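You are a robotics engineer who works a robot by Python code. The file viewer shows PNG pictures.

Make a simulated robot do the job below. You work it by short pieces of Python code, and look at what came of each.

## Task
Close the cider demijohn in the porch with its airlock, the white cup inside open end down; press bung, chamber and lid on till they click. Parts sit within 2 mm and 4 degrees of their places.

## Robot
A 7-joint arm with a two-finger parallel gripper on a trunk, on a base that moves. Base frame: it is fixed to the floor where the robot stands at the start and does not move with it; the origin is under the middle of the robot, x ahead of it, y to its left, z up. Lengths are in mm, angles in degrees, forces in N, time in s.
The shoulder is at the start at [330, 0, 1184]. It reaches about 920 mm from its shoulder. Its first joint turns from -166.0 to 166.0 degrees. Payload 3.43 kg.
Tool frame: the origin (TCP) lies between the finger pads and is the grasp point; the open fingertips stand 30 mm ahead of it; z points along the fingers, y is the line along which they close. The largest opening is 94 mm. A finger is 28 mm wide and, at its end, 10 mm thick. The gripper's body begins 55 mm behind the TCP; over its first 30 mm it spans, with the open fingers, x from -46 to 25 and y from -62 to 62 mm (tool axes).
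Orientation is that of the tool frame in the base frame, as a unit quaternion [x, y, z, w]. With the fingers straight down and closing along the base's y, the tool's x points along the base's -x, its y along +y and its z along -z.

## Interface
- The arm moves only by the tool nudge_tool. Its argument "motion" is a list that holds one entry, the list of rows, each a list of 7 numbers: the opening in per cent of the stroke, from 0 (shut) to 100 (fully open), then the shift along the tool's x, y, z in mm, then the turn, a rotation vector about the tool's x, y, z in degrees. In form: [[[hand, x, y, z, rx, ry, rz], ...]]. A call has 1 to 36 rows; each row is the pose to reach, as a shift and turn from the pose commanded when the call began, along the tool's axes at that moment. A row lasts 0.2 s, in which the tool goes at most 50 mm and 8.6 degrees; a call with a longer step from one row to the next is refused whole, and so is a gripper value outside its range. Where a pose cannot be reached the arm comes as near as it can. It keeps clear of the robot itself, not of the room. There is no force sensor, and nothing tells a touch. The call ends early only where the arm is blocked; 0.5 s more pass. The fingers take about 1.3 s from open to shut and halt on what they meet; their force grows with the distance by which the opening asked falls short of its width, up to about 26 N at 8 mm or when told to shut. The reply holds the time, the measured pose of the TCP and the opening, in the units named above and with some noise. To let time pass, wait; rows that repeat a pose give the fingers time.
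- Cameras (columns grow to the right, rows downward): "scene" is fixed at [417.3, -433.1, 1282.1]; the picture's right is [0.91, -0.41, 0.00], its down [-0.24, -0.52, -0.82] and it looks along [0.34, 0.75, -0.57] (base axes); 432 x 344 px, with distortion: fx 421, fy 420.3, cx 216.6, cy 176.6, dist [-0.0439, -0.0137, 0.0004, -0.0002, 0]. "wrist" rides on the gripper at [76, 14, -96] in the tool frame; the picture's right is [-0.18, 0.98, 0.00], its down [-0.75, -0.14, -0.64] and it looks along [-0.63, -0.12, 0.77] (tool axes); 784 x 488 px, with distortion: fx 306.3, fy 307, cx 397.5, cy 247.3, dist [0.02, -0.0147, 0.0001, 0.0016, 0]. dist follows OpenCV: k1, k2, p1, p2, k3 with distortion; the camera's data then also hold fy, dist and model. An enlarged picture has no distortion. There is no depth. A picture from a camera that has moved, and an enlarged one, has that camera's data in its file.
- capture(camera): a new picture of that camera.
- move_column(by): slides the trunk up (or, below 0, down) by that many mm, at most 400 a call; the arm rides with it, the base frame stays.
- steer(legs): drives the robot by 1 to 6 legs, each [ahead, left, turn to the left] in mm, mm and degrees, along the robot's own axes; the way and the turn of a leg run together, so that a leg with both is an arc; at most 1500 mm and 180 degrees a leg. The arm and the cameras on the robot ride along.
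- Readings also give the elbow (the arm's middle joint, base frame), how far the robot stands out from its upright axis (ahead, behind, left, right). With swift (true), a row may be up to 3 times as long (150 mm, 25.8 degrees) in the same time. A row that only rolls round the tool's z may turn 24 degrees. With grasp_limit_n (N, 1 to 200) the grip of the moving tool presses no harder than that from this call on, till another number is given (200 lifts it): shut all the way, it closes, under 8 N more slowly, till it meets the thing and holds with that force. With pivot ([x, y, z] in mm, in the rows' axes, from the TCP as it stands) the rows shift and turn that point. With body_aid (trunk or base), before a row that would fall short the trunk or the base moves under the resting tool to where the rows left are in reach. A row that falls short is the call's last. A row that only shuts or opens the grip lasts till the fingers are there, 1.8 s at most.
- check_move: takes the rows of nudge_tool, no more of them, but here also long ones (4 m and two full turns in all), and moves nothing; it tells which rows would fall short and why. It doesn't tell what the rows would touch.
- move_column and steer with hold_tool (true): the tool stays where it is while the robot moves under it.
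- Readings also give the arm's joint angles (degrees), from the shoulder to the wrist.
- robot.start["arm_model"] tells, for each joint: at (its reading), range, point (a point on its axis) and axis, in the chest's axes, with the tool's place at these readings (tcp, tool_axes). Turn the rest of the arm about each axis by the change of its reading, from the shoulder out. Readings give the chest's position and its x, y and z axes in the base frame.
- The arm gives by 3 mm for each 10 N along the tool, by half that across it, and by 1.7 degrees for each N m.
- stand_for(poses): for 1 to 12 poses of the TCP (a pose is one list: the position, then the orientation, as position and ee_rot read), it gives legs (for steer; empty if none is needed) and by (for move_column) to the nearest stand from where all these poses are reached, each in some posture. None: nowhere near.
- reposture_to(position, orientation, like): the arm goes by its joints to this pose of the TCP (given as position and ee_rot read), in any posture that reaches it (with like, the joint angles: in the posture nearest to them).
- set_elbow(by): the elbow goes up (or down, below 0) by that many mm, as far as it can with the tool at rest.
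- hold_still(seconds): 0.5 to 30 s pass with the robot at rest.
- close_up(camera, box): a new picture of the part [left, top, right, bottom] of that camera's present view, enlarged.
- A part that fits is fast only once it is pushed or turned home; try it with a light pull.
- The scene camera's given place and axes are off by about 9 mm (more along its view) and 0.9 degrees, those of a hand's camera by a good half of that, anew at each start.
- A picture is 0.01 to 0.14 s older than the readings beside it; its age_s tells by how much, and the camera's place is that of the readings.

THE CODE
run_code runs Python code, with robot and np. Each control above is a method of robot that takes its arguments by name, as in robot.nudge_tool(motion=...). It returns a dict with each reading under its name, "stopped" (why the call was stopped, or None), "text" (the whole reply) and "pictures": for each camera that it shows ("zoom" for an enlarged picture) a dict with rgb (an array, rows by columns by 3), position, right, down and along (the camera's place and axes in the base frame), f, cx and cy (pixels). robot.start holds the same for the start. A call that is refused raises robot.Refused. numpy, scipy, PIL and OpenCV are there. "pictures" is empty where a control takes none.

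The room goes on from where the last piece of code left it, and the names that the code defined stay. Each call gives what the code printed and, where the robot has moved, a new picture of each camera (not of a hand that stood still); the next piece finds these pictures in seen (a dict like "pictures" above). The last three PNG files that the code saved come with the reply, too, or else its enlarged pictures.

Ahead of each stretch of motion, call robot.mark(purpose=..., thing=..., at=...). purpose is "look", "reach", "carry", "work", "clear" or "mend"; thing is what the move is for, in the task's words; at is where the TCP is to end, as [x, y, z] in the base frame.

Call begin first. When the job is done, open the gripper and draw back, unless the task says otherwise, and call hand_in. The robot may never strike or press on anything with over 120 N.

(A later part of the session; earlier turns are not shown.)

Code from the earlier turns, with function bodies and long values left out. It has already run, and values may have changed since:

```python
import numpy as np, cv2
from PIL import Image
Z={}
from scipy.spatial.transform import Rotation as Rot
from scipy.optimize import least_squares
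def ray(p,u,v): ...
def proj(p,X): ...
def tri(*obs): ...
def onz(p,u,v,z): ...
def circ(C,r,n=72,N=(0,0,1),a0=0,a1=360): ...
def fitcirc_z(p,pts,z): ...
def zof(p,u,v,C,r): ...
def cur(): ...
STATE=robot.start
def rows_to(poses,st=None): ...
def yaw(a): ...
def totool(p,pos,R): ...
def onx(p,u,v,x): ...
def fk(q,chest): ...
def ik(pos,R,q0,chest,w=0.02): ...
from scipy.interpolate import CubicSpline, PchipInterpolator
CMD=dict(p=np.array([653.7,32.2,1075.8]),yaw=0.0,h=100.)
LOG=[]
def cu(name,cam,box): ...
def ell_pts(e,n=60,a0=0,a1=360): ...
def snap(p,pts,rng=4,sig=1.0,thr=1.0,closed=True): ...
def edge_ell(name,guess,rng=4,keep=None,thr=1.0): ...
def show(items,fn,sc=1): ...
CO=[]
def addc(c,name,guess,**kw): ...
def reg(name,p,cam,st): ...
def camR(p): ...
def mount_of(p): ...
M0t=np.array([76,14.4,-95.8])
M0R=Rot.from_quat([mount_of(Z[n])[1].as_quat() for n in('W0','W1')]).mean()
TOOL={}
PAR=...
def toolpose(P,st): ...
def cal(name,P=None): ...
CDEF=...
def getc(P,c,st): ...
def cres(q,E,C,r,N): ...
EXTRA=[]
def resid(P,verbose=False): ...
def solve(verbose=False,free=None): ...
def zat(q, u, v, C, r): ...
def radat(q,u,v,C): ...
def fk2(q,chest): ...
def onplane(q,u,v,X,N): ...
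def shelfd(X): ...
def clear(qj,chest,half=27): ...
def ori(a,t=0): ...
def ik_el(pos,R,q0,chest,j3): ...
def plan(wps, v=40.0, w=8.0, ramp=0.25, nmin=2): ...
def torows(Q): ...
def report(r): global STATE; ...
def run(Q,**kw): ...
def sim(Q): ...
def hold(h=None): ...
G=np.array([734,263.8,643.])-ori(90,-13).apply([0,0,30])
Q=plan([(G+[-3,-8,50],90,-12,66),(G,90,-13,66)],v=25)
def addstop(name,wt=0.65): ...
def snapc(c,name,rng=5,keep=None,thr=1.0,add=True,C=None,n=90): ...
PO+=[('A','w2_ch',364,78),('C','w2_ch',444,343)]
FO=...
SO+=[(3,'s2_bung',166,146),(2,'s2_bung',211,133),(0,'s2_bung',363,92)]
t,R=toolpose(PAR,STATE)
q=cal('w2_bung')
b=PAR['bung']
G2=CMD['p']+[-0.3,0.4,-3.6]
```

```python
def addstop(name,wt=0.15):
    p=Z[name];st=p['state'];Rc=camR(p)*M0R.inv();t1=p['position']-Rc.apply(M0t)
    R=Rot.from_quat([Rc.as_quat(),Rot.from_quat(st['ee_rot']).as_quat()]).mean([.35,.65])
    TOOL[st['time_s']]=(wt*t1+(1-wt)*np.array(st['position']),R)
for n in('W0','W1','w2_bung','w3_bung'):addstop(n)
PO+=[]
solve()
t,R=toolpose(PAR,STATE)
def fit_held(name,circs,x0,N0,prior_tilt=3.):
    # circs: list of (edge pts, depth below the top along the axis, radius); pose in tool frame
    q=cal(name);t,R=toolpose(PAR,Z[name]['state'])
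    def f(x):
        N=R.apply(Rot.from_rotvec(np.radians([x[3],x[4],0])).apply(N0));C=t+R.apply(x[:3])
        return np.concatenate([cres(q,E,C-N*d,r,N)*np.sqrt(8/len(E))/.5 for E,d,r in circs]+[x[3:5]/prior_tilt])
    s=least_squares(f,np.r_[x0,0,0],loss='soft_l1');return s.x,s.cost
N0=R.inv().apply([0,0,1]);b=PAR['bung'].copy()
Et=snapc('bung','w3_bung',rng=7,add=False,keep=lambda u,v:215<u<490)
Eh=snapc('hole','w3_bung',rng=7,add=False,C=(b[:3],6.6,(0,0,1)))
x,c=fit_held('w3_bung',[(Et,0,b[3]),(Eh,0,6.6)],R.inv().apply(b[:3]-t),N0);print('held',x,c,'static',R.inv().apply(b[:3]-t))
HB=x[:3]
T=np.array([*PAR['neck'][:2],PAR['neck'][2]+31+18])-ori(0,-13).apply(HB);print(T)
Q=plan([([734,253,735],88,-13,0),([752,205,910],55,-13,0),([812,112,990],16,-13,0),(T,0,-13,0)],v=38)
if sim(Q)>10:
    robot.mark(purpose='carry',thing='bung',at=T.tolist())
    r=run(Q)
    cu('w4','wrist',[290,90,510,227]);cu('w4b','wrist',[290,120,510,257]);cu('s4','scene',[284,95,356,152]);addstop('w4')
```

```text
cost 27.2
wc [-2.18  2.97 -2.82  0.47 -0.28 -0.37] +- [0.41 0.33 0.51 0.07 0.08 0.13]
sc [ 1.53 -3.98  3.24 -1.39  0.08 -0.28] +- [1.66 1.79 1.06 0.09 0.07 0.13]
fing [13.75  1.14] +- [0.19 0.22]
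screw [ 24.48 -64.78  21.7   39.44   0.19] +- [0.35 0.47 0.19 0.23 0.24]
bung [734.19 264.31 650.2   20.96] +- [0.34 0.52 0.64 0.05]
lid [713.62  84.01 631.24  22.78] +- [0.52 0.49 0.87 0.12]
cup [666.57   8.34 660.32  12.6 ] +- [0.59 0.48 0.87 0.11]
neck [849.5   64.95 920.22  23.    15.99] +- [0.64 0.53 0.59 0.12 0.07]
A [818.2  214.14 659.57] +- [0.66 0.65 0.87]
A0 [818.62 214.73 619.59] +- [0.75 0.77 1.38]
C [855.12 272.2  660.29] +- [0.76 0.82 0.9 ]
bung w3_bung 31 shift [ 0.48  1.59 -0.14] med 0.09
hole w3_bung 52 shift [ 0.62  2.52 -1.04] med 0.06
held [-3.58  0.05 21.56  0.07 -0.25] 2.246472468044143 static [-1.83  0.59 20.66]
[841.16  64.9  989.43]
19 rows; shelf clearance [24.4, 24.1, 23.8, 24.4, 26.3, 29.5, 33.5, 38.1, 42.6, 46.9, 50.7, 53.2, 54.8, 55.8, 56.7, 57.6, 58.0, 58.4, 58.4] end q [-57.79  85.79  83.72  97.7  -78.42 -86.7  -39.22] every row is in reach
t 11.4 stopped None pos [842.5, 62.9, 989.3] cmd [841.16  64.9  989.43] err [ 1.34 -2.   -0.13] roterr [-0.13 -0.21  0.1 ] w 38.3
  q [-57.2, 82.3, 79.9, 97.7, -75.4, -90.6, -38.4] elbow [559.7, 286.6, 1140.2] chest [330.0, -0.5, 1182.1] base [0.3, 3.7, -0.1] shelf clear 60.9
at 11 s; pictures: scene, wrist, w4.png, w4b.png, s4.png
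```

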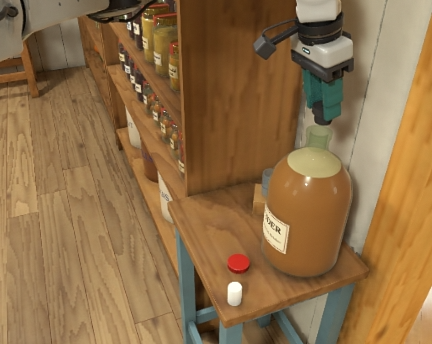

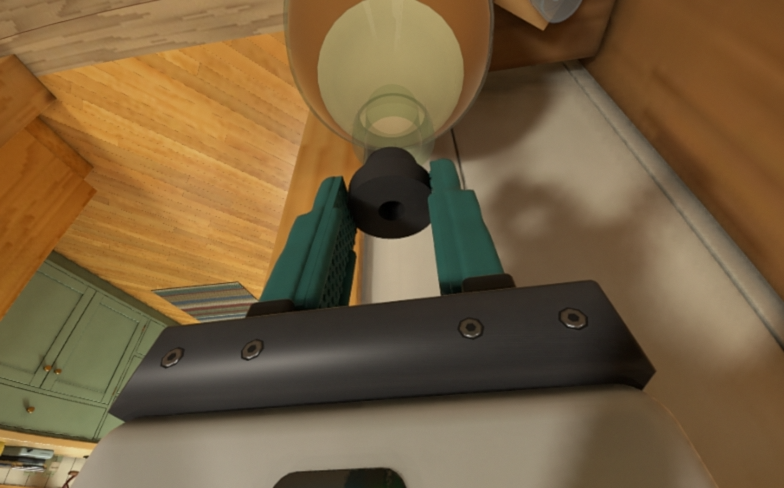

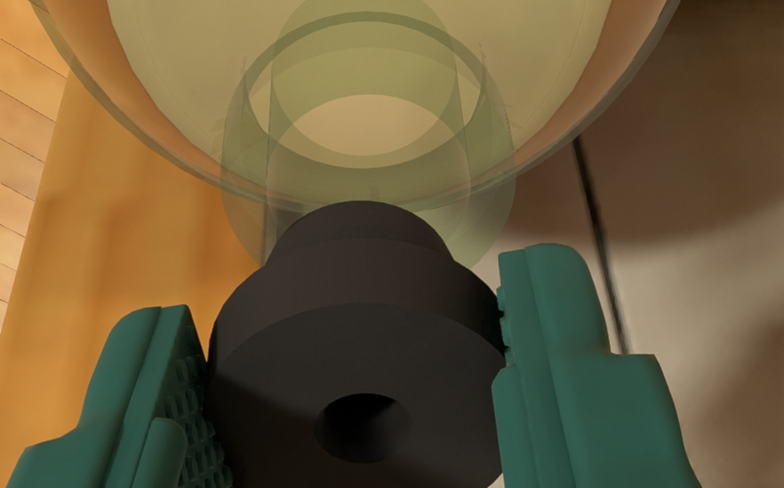

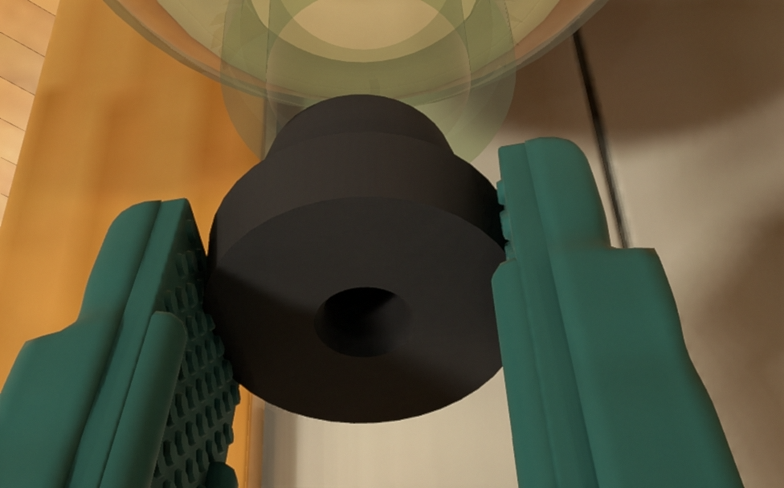

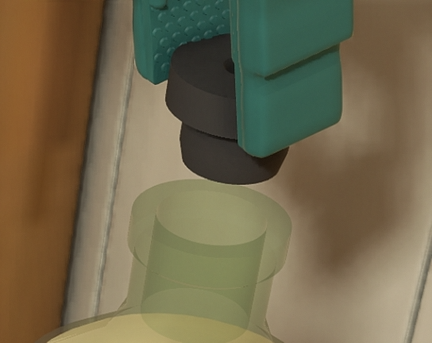

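```python
def resid(P,verbose=False):
    out=[];cache={}
    def cq(n):
        if n not in cache:cache[n]=cal(n,P)
        return cache[n]
    for c,n,E in CO:
        e=cres(cq(n),E,*getc(P,c,Z[n]['state']));s=1.5 if c in('lid','cup') else .6
        out.append(e/s*np.sqrt(min(8,len(E)/5)/len(E)))
        if verbose:print(c,n,'rms px %.2f'%np.sqrt((e**2).mean()))
    for c,n,u,v in PO:
        e=proj(cq(n),P[c])[0]-[u,v];out.append(e/1.5)
    for sx,sy,n,u,v in FO:
        st=Z[n]['state'];t,R=toolpose(P,st);X=t+R.apply([sx*P['fing'][0],sy*(st['width']/2+P['fing'][1]),30])
        e=proj(cq(n),X)[0]-[u,v];out.append(e/(4 if Z[n]['cam']=='wrist' else 1.5))
    for k,n,u,v in SO:
        st=Z[n]['state'];t,R=toolpose(P,st);s=P['screw'];X=t+R.apply([s[0],s[4]+[-s[3],-s[2],s[2],s[3]][k],s[1]])
        e=proj(cq(n),X)[0]-[u,v];out.append(e/1.2)
    out+=[P['wc']/[4,4,4,.6,.6,.6],P['sc']/[9,9,9,.9,.9,.9],[P['screw'][4]/1.]]
    for k in P:
        if k[0]=='d' and k[1].isdigit():out.append(P[k]/[.7,.7,.7,.1,.1,.1])
    for f in EXTRA:out.append(np.atleast_1d(f(P)))
    return np.concatenate(out)
def heldpose(P,key,st,Nt):
    t,R=toolpose(P,st);x=P[key]
    return t+R.apply(x[:3]),R.apply(Rot.from_rotvec(np.radians([x[3],x[4],0])).apply(Nt))
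NB=ori(0,-13).inv().apply([0,0,1])
PAR['hb']=np.r_[HB,0,0];PAR['bdim']=np.array([6.6,12.,31.,13.])  # hole r, flange h, total h, bottom r
def mk(pose,d,r):
    def f(P,st):
        C,N=pose(P,st);return C-N*d(P),r(P),N
    return f
hbp=lambda P,st:heldpose(P,'hb',st,NB)
sbp=lambda P,st:(P['bung'][:3],np.array([0,0,1.]))
for pre,pose in(('hb',hbp),('sb',sbp)):
    CDEF[pre+'_top']=mk(pose,lambda P:0,lambda P:P['bung'][3]);CDEF[pre+'_hole']=mk(pose,lambda P:0,lambda P:P['bdim'][0])
    CDEF[pre+'_fl']=mk(pose,lambda P:P['bdim'][1],lambda P:P['bung'][3]);CDEF[pre+'_bot']=mk(pose,lambda P:P['bdim'][2],lambda P:P['bdim'][3])
def over(name,cs):
    q=cal(name);o=[]
    for c in cs:
        C,r,N=getc(PAR,c,Z[name]['state']);o.append(proj(q,circ(C,r,60,N)))
    return (name,o)
HBs=['hb_top','hb_hole','hb_fl','hb_bot'];SBs=['sb_top','sb_hole','sb_fl','sb_bot']
show([over('w4',HBs+['neck_o','neck_i']),over('s4',HBs+['neck_o','neck_i']),over('w2_bung',SBs),over('s_bung',SBs)],'e.png')
im=Z['w4']['rgb'].astype(float);Image.fromarray(np.clip((im/255)**.6*255,0,255).astype('uint8')).resize((1568,976),Image.LANCZOS).save('e2.png')
```

```text
at 11 s; pictures: e.png, e2.png
```

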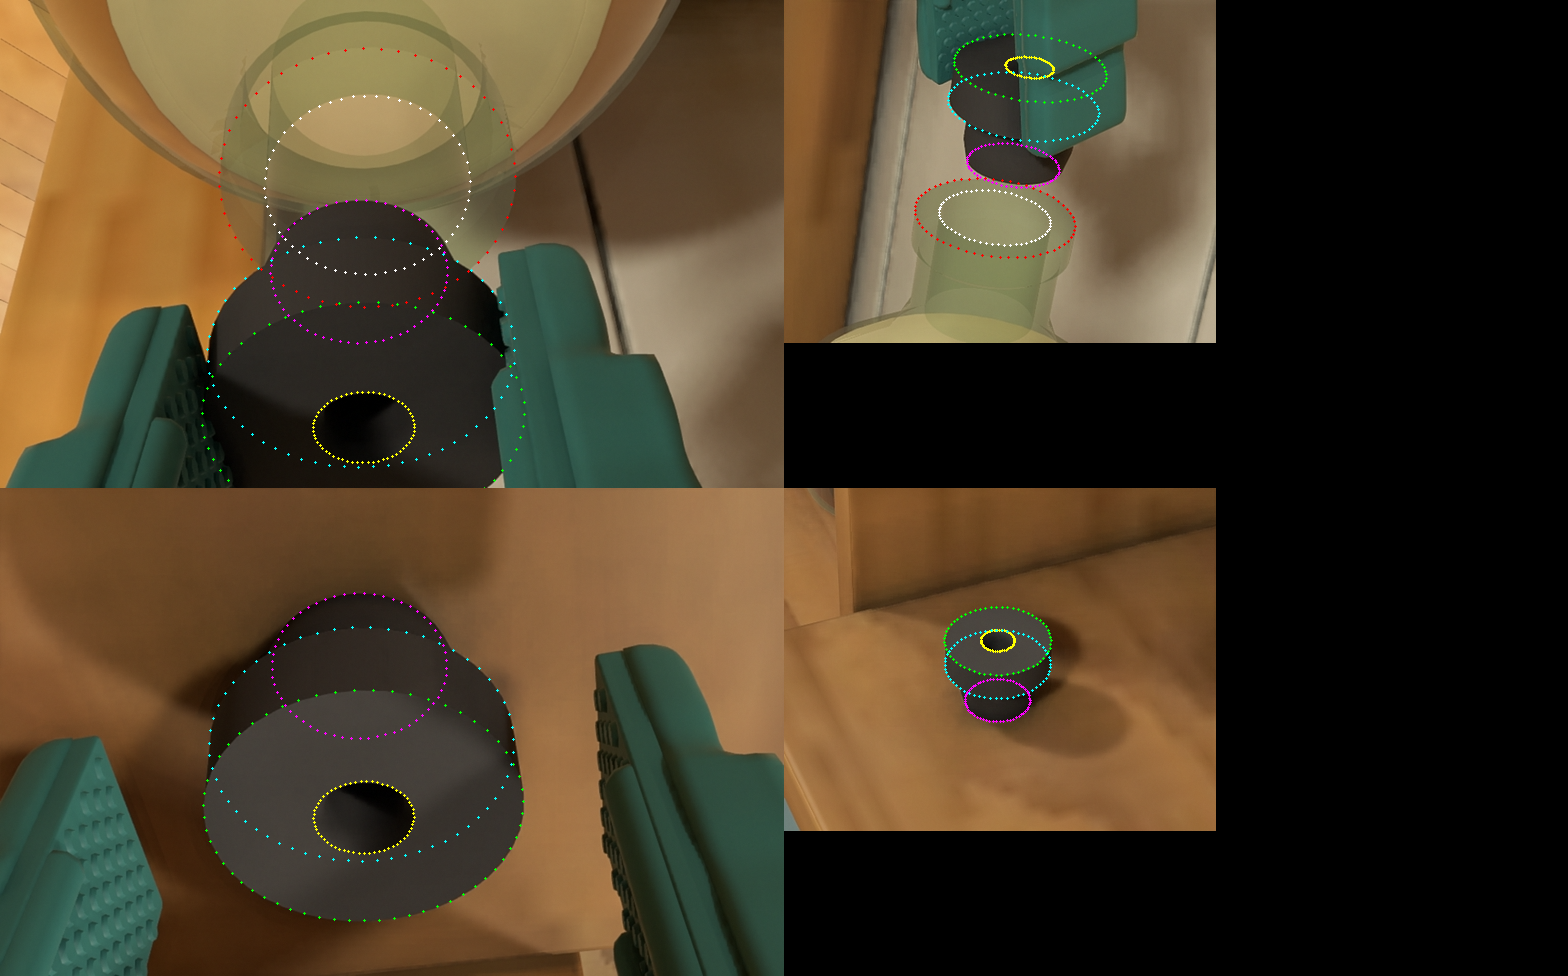

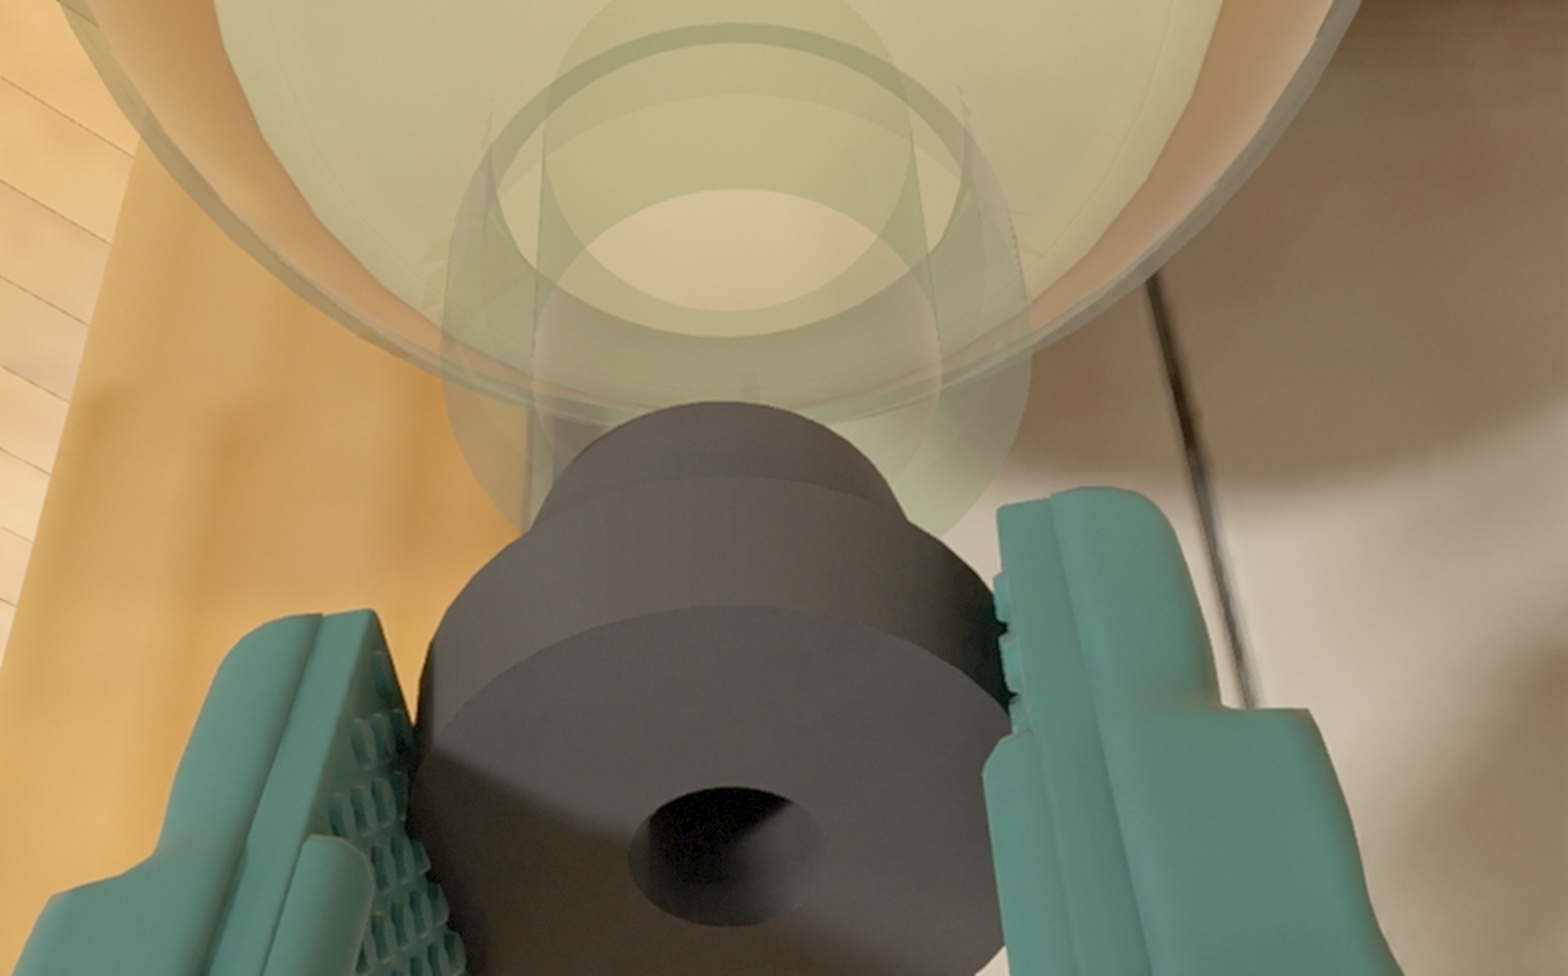

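```python
snapc('sb_hole','w2_bung',rng=3);snapc('sb_fl','w2_bung',rng=3,keep=lambda u,v:v<215);snapc('sb_bot','w2_bung',rng=3,keep=lambda u,v:v<140)
snapc('sb_fl','s_bung',rng=3,keep=lambda u,v:v>185);snapc('sb_bot','s_bung',rng=3,keep=lambda u,v:v>220)
snapc('hb_top','w4b',rng=3,keep=lambda u,v:245<u<485,thr=.5);snapc('hb_hole','w4b',rng=3,thr=.5)
snapc('hb_fl','w4b',rng=3,keep=lambda u,v:v<200 and 215<u<490,thr=.5);snapc('hb_bot','w4b',rng=3,keep=lambda u,v:v<130)
snapc('hb_top','s4',rng=4,keep=lambda u,v:u<226,thr=.5);snapc('hb_fl','s4',rng=4,keep=lambda u,v:u<232 and v>105,thr=.5);snapc('hb_bot','s4',rng=4,keep=lambda u,v:v>170)
snapc('neck_o','s4',rng=3,keep=lambda u,v:v>190 or u<180);snapc('neck_i','s4',rng=3)
snapc('neck_i','w4',rng=3,keep=lambda u,v:v<190,thr=.7);snapc('neck_o','w4',rng=3,keep=lambda u,v:(v<80 or 175<v<255),thr=.7)
solve()
C,N=hbp(PAR,STATE);print('top',C,'N',N*57.3,'bottom',C-N*PAR['bdim'][2],'neck',PAR['neck'],'d',PAR['d%s'%STATE['time_s']])
show([(n,[E for c,m,E in CO if m==n]) for n in('w4','s4','w4b','w2_bung')],'e.png')
```

```text
sb_hole w2_bung 89 shift [ 0.15  1.05 -1.05] med 0.1
sb_fl w2_bung 30 shift [-0.01 -0.03  0.05] med 0.11
sb_bot w2_bung 28 shift [-0.88 -5.18  7.67] med 0.1
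sb_fl s_bung 35 shift [ 0.07  0.22 -0.13] med 0.11
sb_bot s_bung 33 shift [-0.02 -0.13  0.34] med 0.19
hb_top w4b 48 shift [0.02 0.03 0.  ] med 0.09
hb_hole w4b 71 shift [ 0.93 -0.18 -0.83] med 0.1
hb_fl w4b 23 shift [ 0.26 -0.04 -0.33] med 0.13
hb_bot w4b 29 shift [-5.38  0.95  7.69] med 0.06
hb_top s4 23 shift [0.16 0.06 0.26] med 0.07
hb_fl s4 17 shift [0.2  0.02 0.31] med 0.03
hb_bot s4 31 shift [ 0.33 -0.24  1.  ] med 0.21
neck_o s4 60 shift [0.15 0.04 0.02] med 0.07
neck_i s4 74 shift [-0.06 -0.2   0.2 ] med 0.09
neck_i w4 41 shift [-0.07  0.09 -0.39] med 0.09
neck_o w4 37 shift [-0.05  0.08 -0.38] med 0.07
cost 30.1
wc [-2.24  2.89 -2.65  0.45 -0.29 -0.38] +- [0.39 0.35 0.48 0.08 0.09 0.13]
sc [ 1.9  -3.7   2.78 -1.37  0.12 -0.29] +- [1.74 1.63 1.2  0.07 0.07 0.14]
fing [13.74  1.09] +- [0.19 0.21]
screw [ 24.44 -64.64  21.67  39.41   0.13] +- [0.36 0.45 0.19 0.22 0.25]
bung [734.06 264.33 650.36  20.93] +- [0.5  0.6  0.79 0.06]
lid [713.48  84.16 631.32  22.76] +- [0.57 0.55 0.99 0.13]
cup [666.46   8.53 660.39  12.6 ] +- [0.63 0.57 0.94 0.11]
neck [849.47  64.96 920.01  22.97  15.98] +- [0.58 0.49 0.59 0.07 0.05]
A [818.04 214.27 659.59] +- [0.75 0.68 1.01]
A0 [818.49 214.92 619.52] +- [0.84 0.79 1.47]
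C [854.87 272.25 660.38] +- [0.87 0.86 1.02]
hb [-3.56  0.04 21.51 -0.1  -0.02] +- [0.32 0.17 0.47 0.17 0.13]
bdim [ 6.53 11.98 29.91 13.79] +- [0.03 0.07 0.16 0.11]
top [850.99  62.95 969.29] N [-0.31  0.07 57.3 ] bottom [851.14  62.91 939.38] neck [849.47  64.96 920.01  22.97  15.98] d [ 0.03 -0.07  0.09 -0.   -0.02 -0.  ]
at 11 s; pictures: e.png
```

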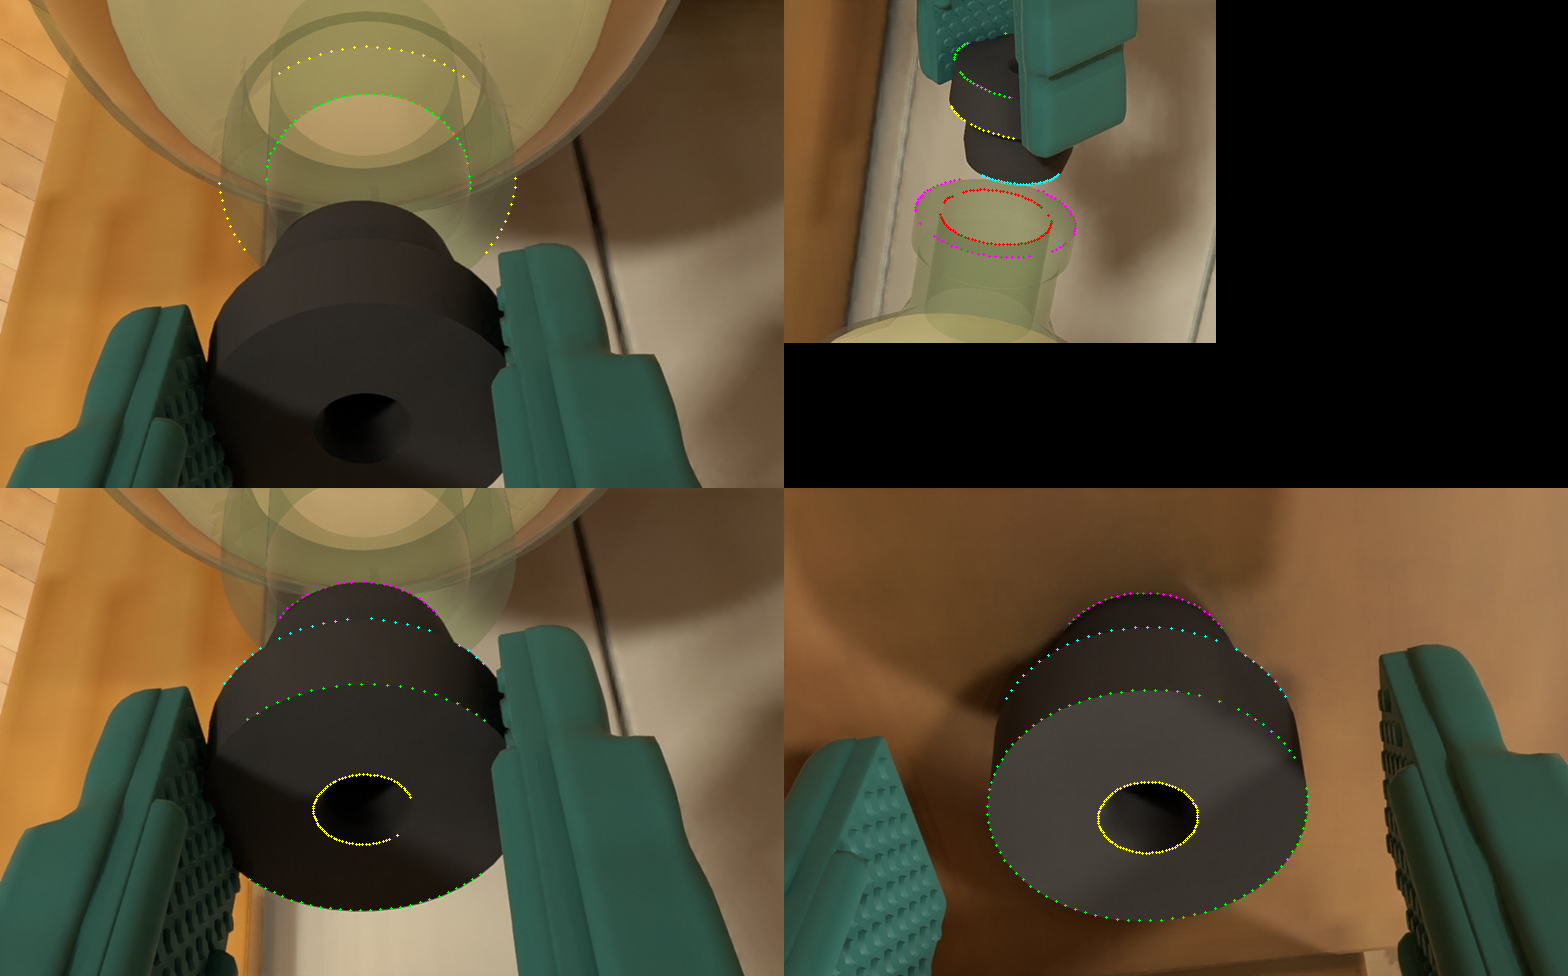

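```python
def meas_held(key,Nt,st=None):
    st=st or STATE;R=Rot.from_quat(st['ee_rot']);x=PAR[key]
    return np.array(st['position'])+R.apply(x[:3])
NK=PAR['neck'][:3].copy()
T=CMD['p']+np.r_[NK[:2]-C[:2],-17.5]
robot.mark(purpose='carry',thing='bung',at=(T+[0,0,-19.8]).tolist())
r=run(plan([(T,0,-13,0)],v=8))
b=meas_held('hb',NB);print('bung top',b,'off',b[:2]-NK[:2])
cu('w5','wrist',[290,120,510,257]);cu('s5','scene',[284,100,356,157]);addstop('w5')
show([over('w5',HBs+['neck_o','neck_i']),over('s5',HBs+['neck_o','neck_i'])],'e.png')
```

```text
t 12.2 stopped None pos [841.1, 65.5, 971.5] cmd [839.65  66.92 971.93] err [ 1.45 -1.42 -0.43] roterr [-0.13 -0.21  0.1 ] w 38.3
  q [-58.0, 81.3, 81.9, 98.2, -74.3, -88.8, -38.5] elbow [557.4, 290.5, 1135.2] chest [331.0, 0.1, 1184.4] base [0.3, 3.7, -0.1] shelf clear 60.5
bung top [849.48  65.51 951.37] off [0.01 0.55]
at 12 s; pictures: scene, wrist, w5.png, s5.png, e.png
```

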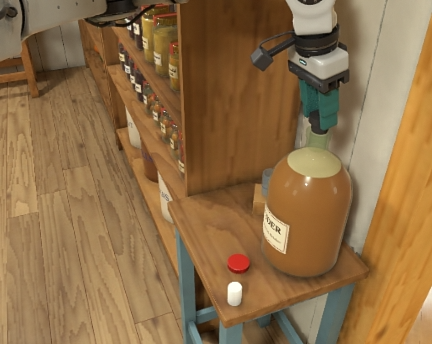

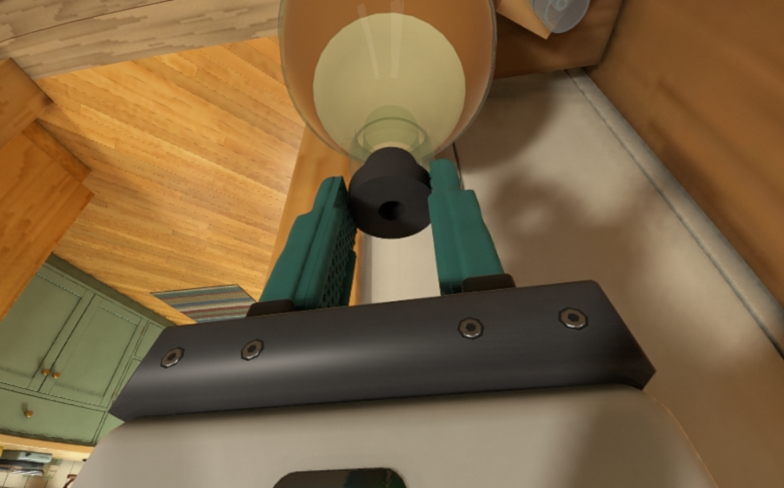

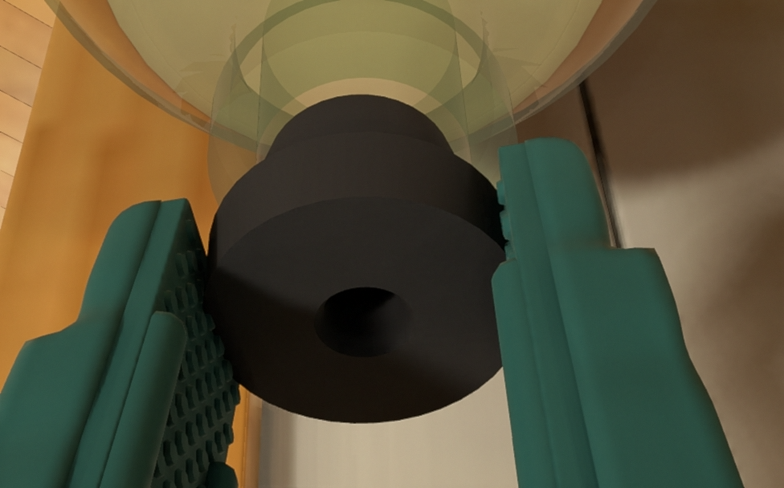

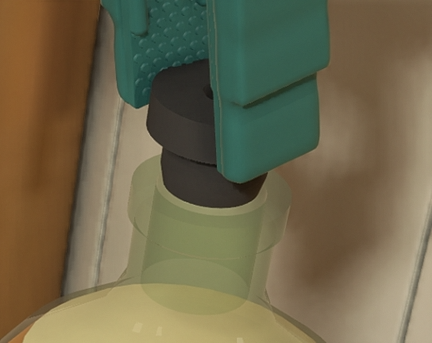

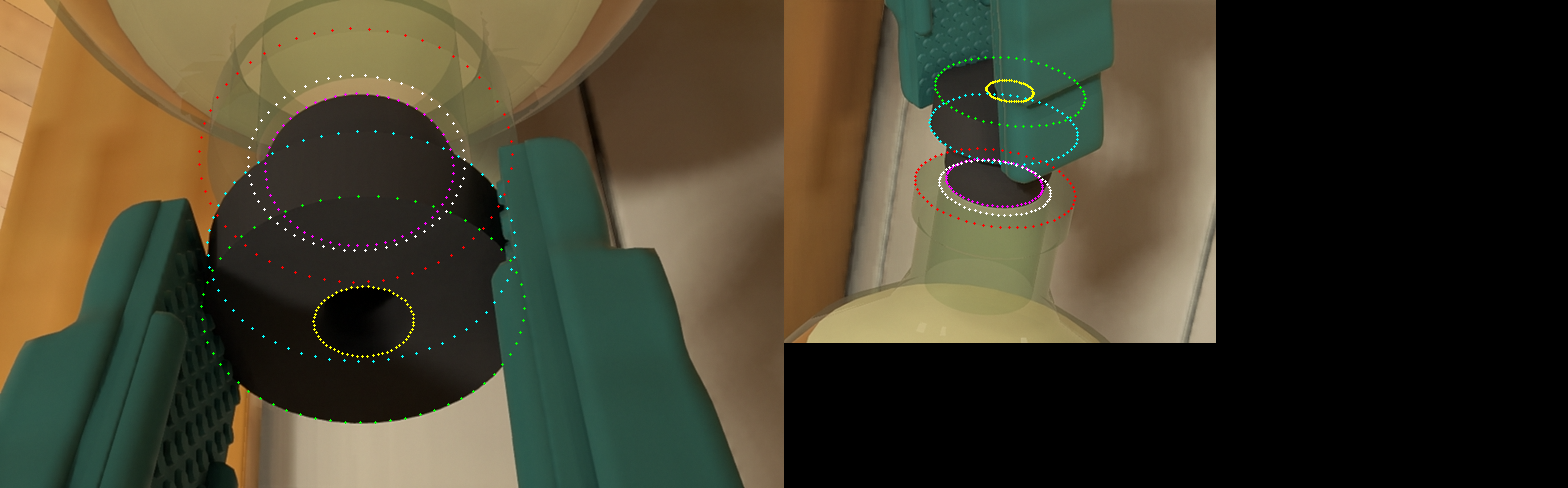

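```python
snapc('neck_i','w5',rng=9,keep=lambda u,v:v<135,thr=.7)
snapc('hb_top','s5',rng=4,keep=lambda u,v:u<205,thr=.5);snapc('hb_bot','s5',rng=4,keep=lambda u,v:v>190);snapc('hb_fl','s5',rng=4,keep=lambda u,v:u<210 and v>128,thr=.5)
key='d%s'%STATE['time_s'];solve(free=[key]);C,N=hbp(PAR,STATE);print(PAR[key],C,N*57.3)
bot=C-N*30;off=NK[:2]-bot[:2];print('off',off)
T=CMD['p']+np.r_[np.clip(off,-1,1),932-C[2]-6]
robot.mark(purpose='work',thing='bung',at=T.tolist())
r=run(plan([(T,0,-13,0)],v=5))
b=meas_held('hb',NB);print('bung top if no slip',b)
cu('w6','wrist',[290,120,510,257]);cu('s6','scene',[284,105,356,162]);addstop('w6')
show([over('w6',HBs+['neck_o']),over('s6',HBs+['neck_o'])],'e.png')
```

```text
neck_i w5 31 shift [ 0.57  0.89 -0.14] med 0.05
hb_top s5 22 shift [-0.04 -0.06 -0.28] med 0.11
hb_bot s5 36 shift [-0.06 -0.17 -0.24] med 0.04
hb_fl s5 17 shift [-0.05 -0.13 -0.24] med 0.02
cost 31.7
[-0.65 -0.86  0.26 -0.02 -0.   -0.  ] [848.54  64.57 951.61] [-0.26  0.06 57.3 ]
off [0.8  0.43]
t 13.8 stopped None pos [842.6, 66.5, 951.8] cmd [840.45  67.34 946.31] err [ 2.15 -0.84  5.49] roterr [-0.23 -0.44 -0.03] w 38.3
  q [-58.3, 79.4, 83.2, 98.0, -72.2, -87.5, -37.9] elbow [551.5, 290.2, 1123.7] chest [330.7, -0.1, 1184.7] base [0.3, 3.7, -0.1] shelf clear 62.4
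bung top if no slip [851.06  66.46 931.71]
at 14 s; pictures: scene, wrist, w6.png, s6.png, e.png
```

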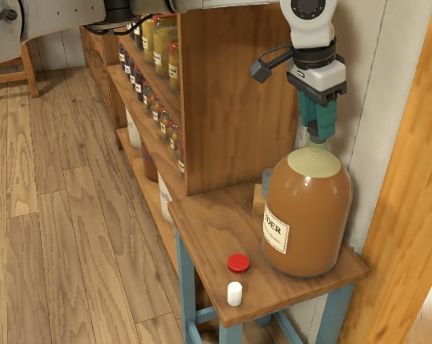

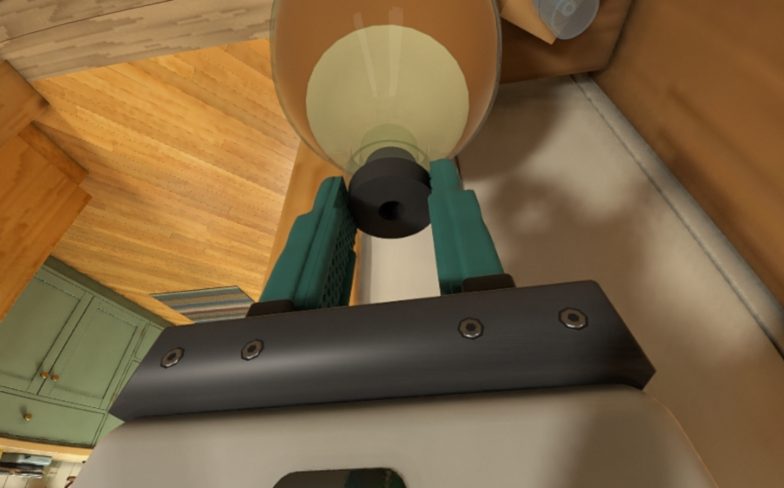

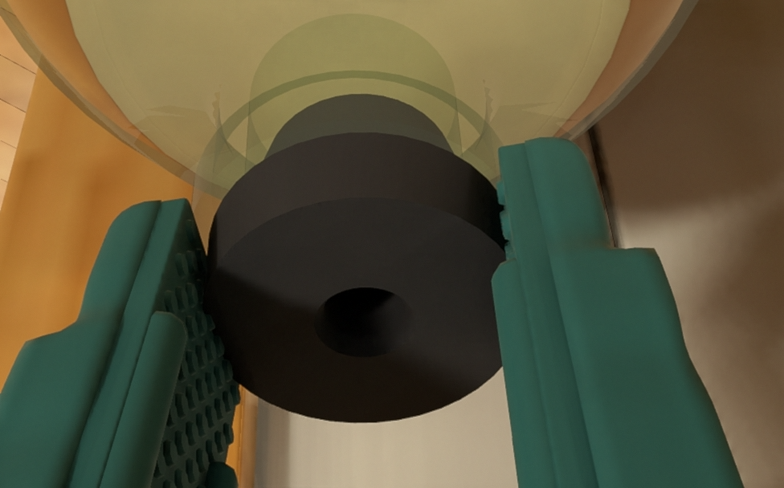

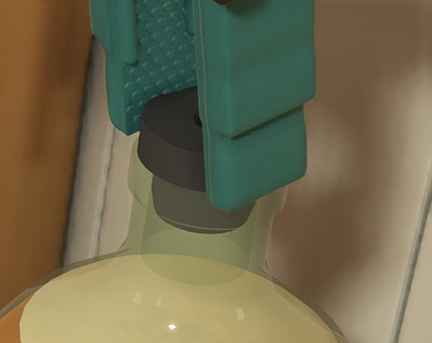

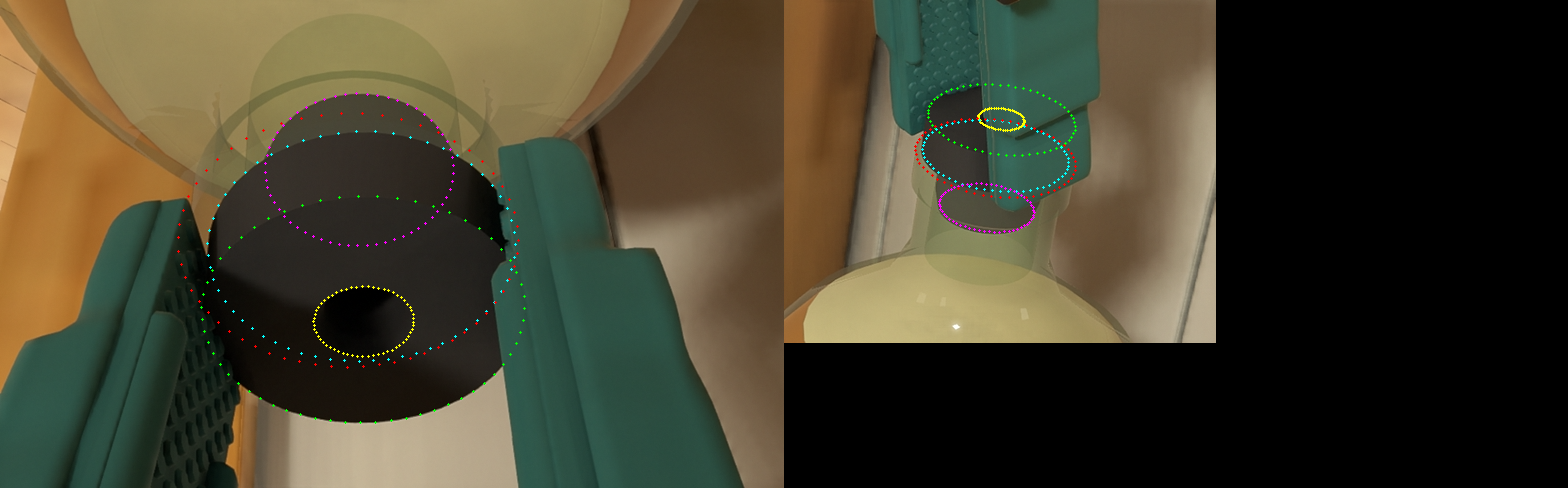

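```python
def fitfree(items,x0,tiltprior=3.):
    # items: (picture, pts, depth, radius); free pose in the base frame
    qs={n:cal(n) for n,_,_,_ in items}
    def f(x):
        N=Rot.from_rotvec(np.radians([x[3],x[4],0])).apply([0,0,1])
        return np.concatenate([cres(qs[n],E,x[:3]-N*d,r,N)*np.sqrt(min(8,len(E)/5)/len(E))/.4 for n,E,d,r in items]+[x[3:5]/tiltprior])
    s=least_squares(f,np.r_[x0,0,0],loss='soft_l1');return s.x,np.sqrt(np.diag(np.linalg.inv(s.jac.T@s.jac))),round(s.cost,1)
snapc('hb_top','s6',rng=4,keep=lambda u,v:u<192,thr=.5);snapc('hb_fl','s6',rng=4,keep=lambda u,v:u<200 and v>158,thr=.5);snapc('hb_bot','s6',rng=3,keep=lambda u,v:v>215,thr=.5)
CDEF['neck_low']=lambda P,st:(P['neck'][:3]-[0,0,P['nl'][0]],P['neck'][4],(0,0,1));PAR['nl']=np.array([40.])
for h in(36,38,40,42):print(h,proj(cal('w6'),PAR['neck'][:3]+[-16,0,-h]),proj(cal('s6'),PAR['neck'][:3]+[-10.5,-12,-h]))
key='d%s'%STATE['time_s'];solve(free=[key]);C,N=hbp(PAR,STATE);print(PAR[key],C,N*57.3)
Image.fromarray(np.clip((Z['s6']['rgb'][70:270,90:340]/255)**.7*255,0,255).astype('uint8')).resize((1250,1000),Image.BICUBIC).save('e2.png')
```

```text
hb_top s6 20 shift [-0.39  0.4  -0.39] med 0.1
hb_fl s6 16 shift [-0.54  0.18 -0.3 ] med 0.04
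hb_bot s6 36 shift [-0.65  0.15 -0.36] med 0.08
36 [[323.97   1.46]] [[187.49 289.33]]
38 [[323.98  -6.23]] [[186.5 295. ]]
40 [[323.99 -13.8 ]] [[185.51 300.66]]
42 [[324.   -21.26]] [[184.53 306.3 ]]
cost 33.4
[-0.63  0.08 -0.25 -0.01  0.04  0.  ] [850.04  66.6  931.38] [-0.44  0.13 57.3 ]
at 14 s; pictures: e2.png
```

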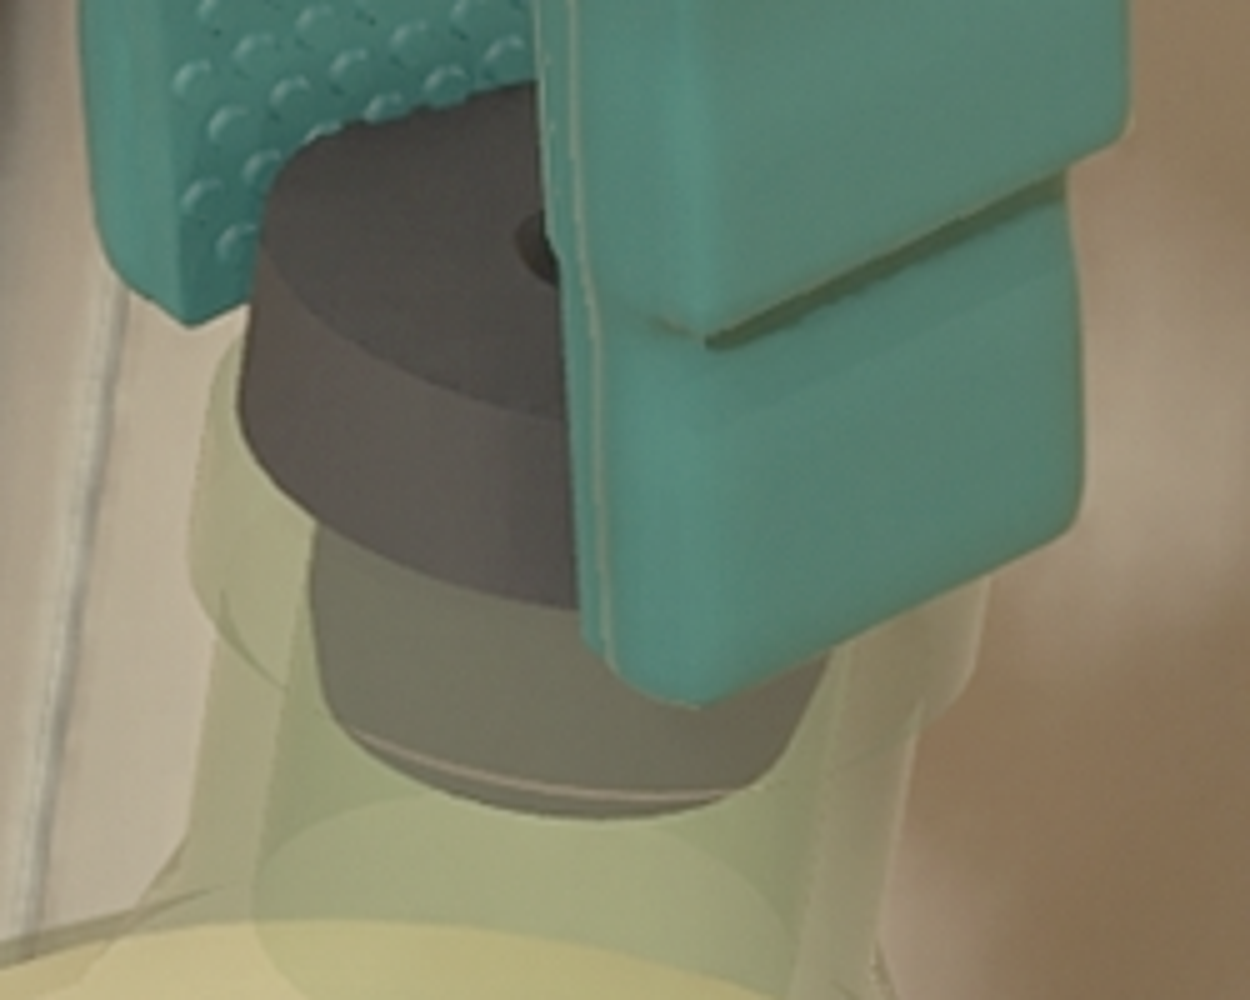

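```python
P0=CMD['p'].copy()
robot.mark(purpose='work',thing='bung',at=(P0+[-.5,-.5,8.8]).tolist())
dz=[-2.5,-5,-5,-5,0,5,8.8,8.8]
r=run([[*(P0+[-.5,-.5,d]),0,-13,0] for d in dz])
cu('w7','wrist',[290,120,510,257]);cu('s7','scene',[284,105,356,162]);addstop('w7')
a=Z['s6']['rgb'];b=Z['s7']['rgb'];Image.fromarray(np.hstack([a[70:270,90:340],b[70:270,90:340]])).resize((1500,600),Image.BICUBIC).save('e2.png')
```

```text
t 15.8 stopped None pos [841.8, 65.7, 955.9] cmd [839.95  66.84 955.11] err [ 1.85 -1.14  0.79] roterr [-0.1   0.14 -0.13] w 38.3
  q [-57.9, 79.7, 82.6, 97.5, -72.8, -88.5, -37.8] elbow [557.1, 290.0, 1122.3] chest [330.9, 0.1, 1184.4] base [0.3, 3.7, -0.1] shelf clear 61.4
at 16 s; pictures: scene, wrist, w7.png, s7.png, e2.png
```

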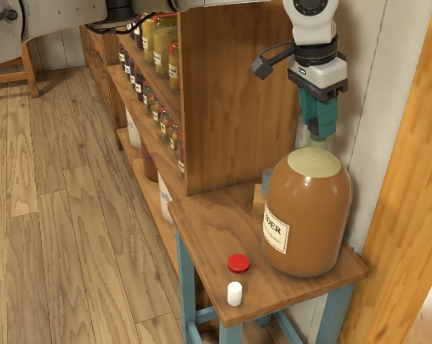

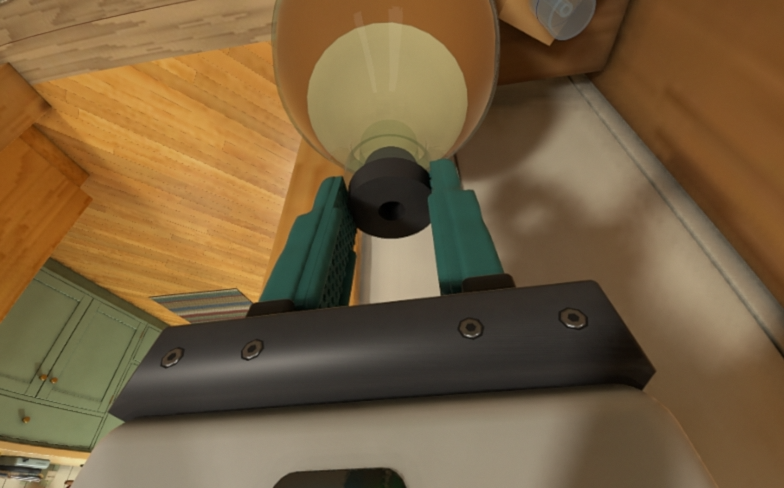

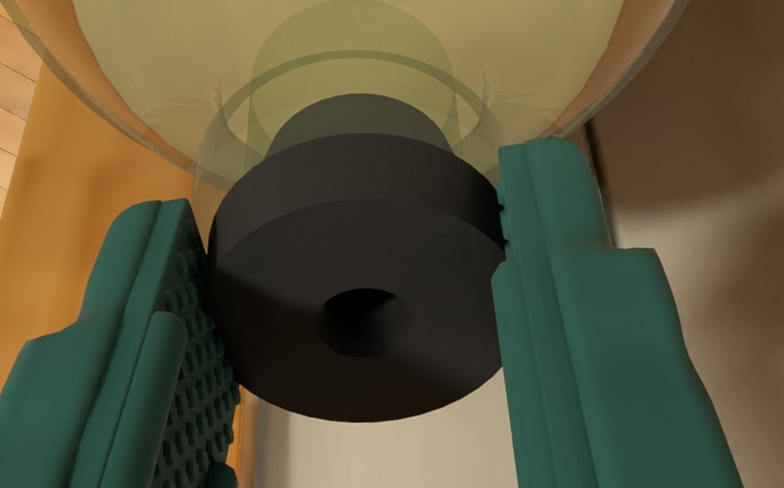

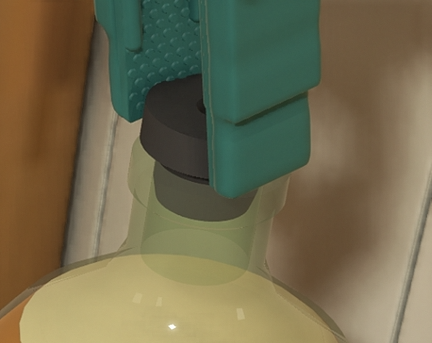

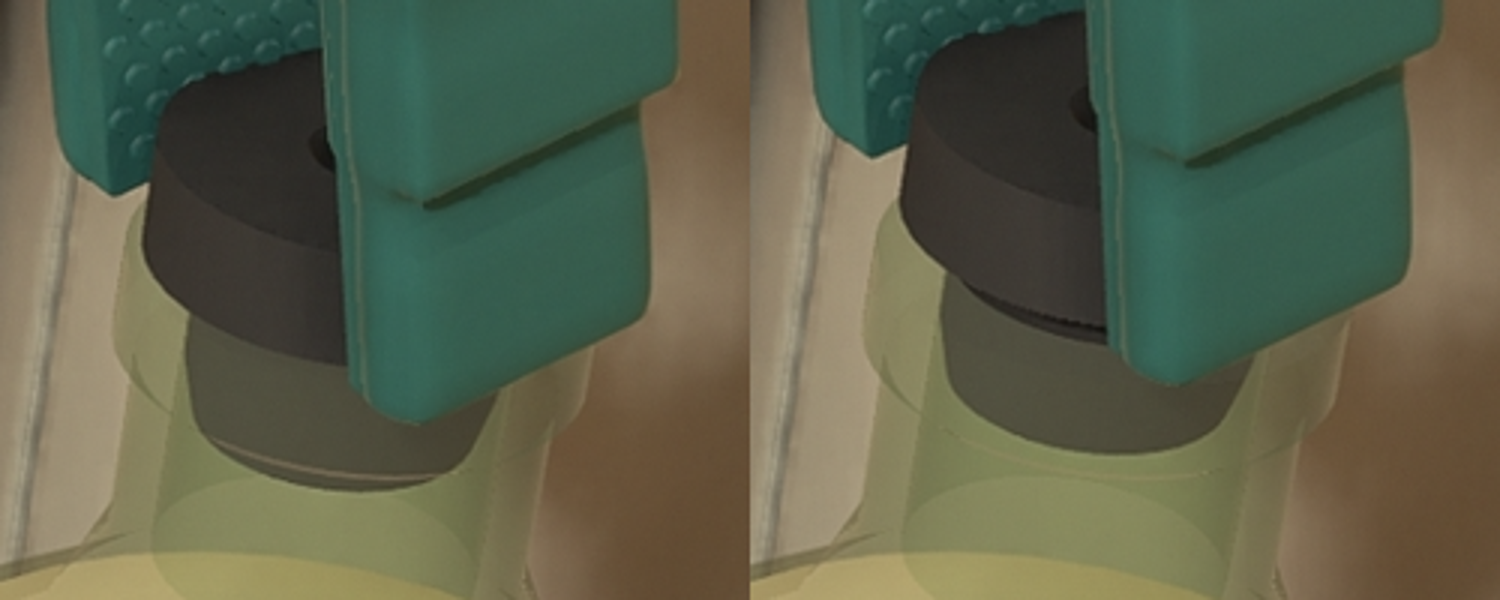

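```python
P1=CMD['p']+[0,0,-3.8]
U=np.array([847.9,66.3,954.3])
robot.mark(purpose='mend',thing='bung',at=U.tolist())
rows=[[*P1,0,-13,0],[*P1,0,-13,54]]
for s in(.25,.7,1):rows.append([*(P1+(U-P1)*s+[0,0,1.0*(s<1)]),0,-13*(1-s),54])
r=run(rows)
cu('w8','wrist',[290,120,510,257]);cu('s8','scene',[284,105,356,162]);addstop('w8')
PAR['nb']=np.r_[NK+[0,0,12],0,0]
def freepose(key):
    def f(P,st):
        x=P[key];return x[:3],Rot.from_rotvec(np.radians([x[3],x[4],0])).apply([0,0,1])
    return f
def bungdefs(pre,pose):
    CDEF[pre+'_top']=mk(pose,lambda P:0,lambda P:P['bung'][3]);CDEF[pre+'_hole']=mk(pose,lambda P:0,lambda P:P['bdim'][0])
    CDEF[pre+'_fl']=mk(pose,lambda P:P['bdim'][1],lambda P:P['bung'][3]);CDEF[pre+'_bot']=mk(pose,lambda P:P['bdim'][2],lambda P:P['bdim'][3])
bungdefs('nb',freepose('nb'));NBs=['nb_top','nb_hole','nb_fl','nb_bot']
show([over('w8',NBs+['neck_o']),over('s8',NBs+['neck_o'])],'e.png')
```

```text
t 17.3 stopped None pos [847.6, 66.0, 954.4] cmd [847.9  66.3 954.3] err [-0.3 -0.3  0.1] roterr [ 0.    0.   -0.11] w 51.1
  q [-51.9, 81.8, 83.6, 85.6, -81.2, -95.8, -32.7] elbow [583.2, 266.5, 1133.7] chest [328.9, 0.4, 1182.8] base [0.3, 3.7, -0.1] shelf clear 60.6
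at 17 s; pictures: scene, wrist, w8.png, s8.png, e.png
```

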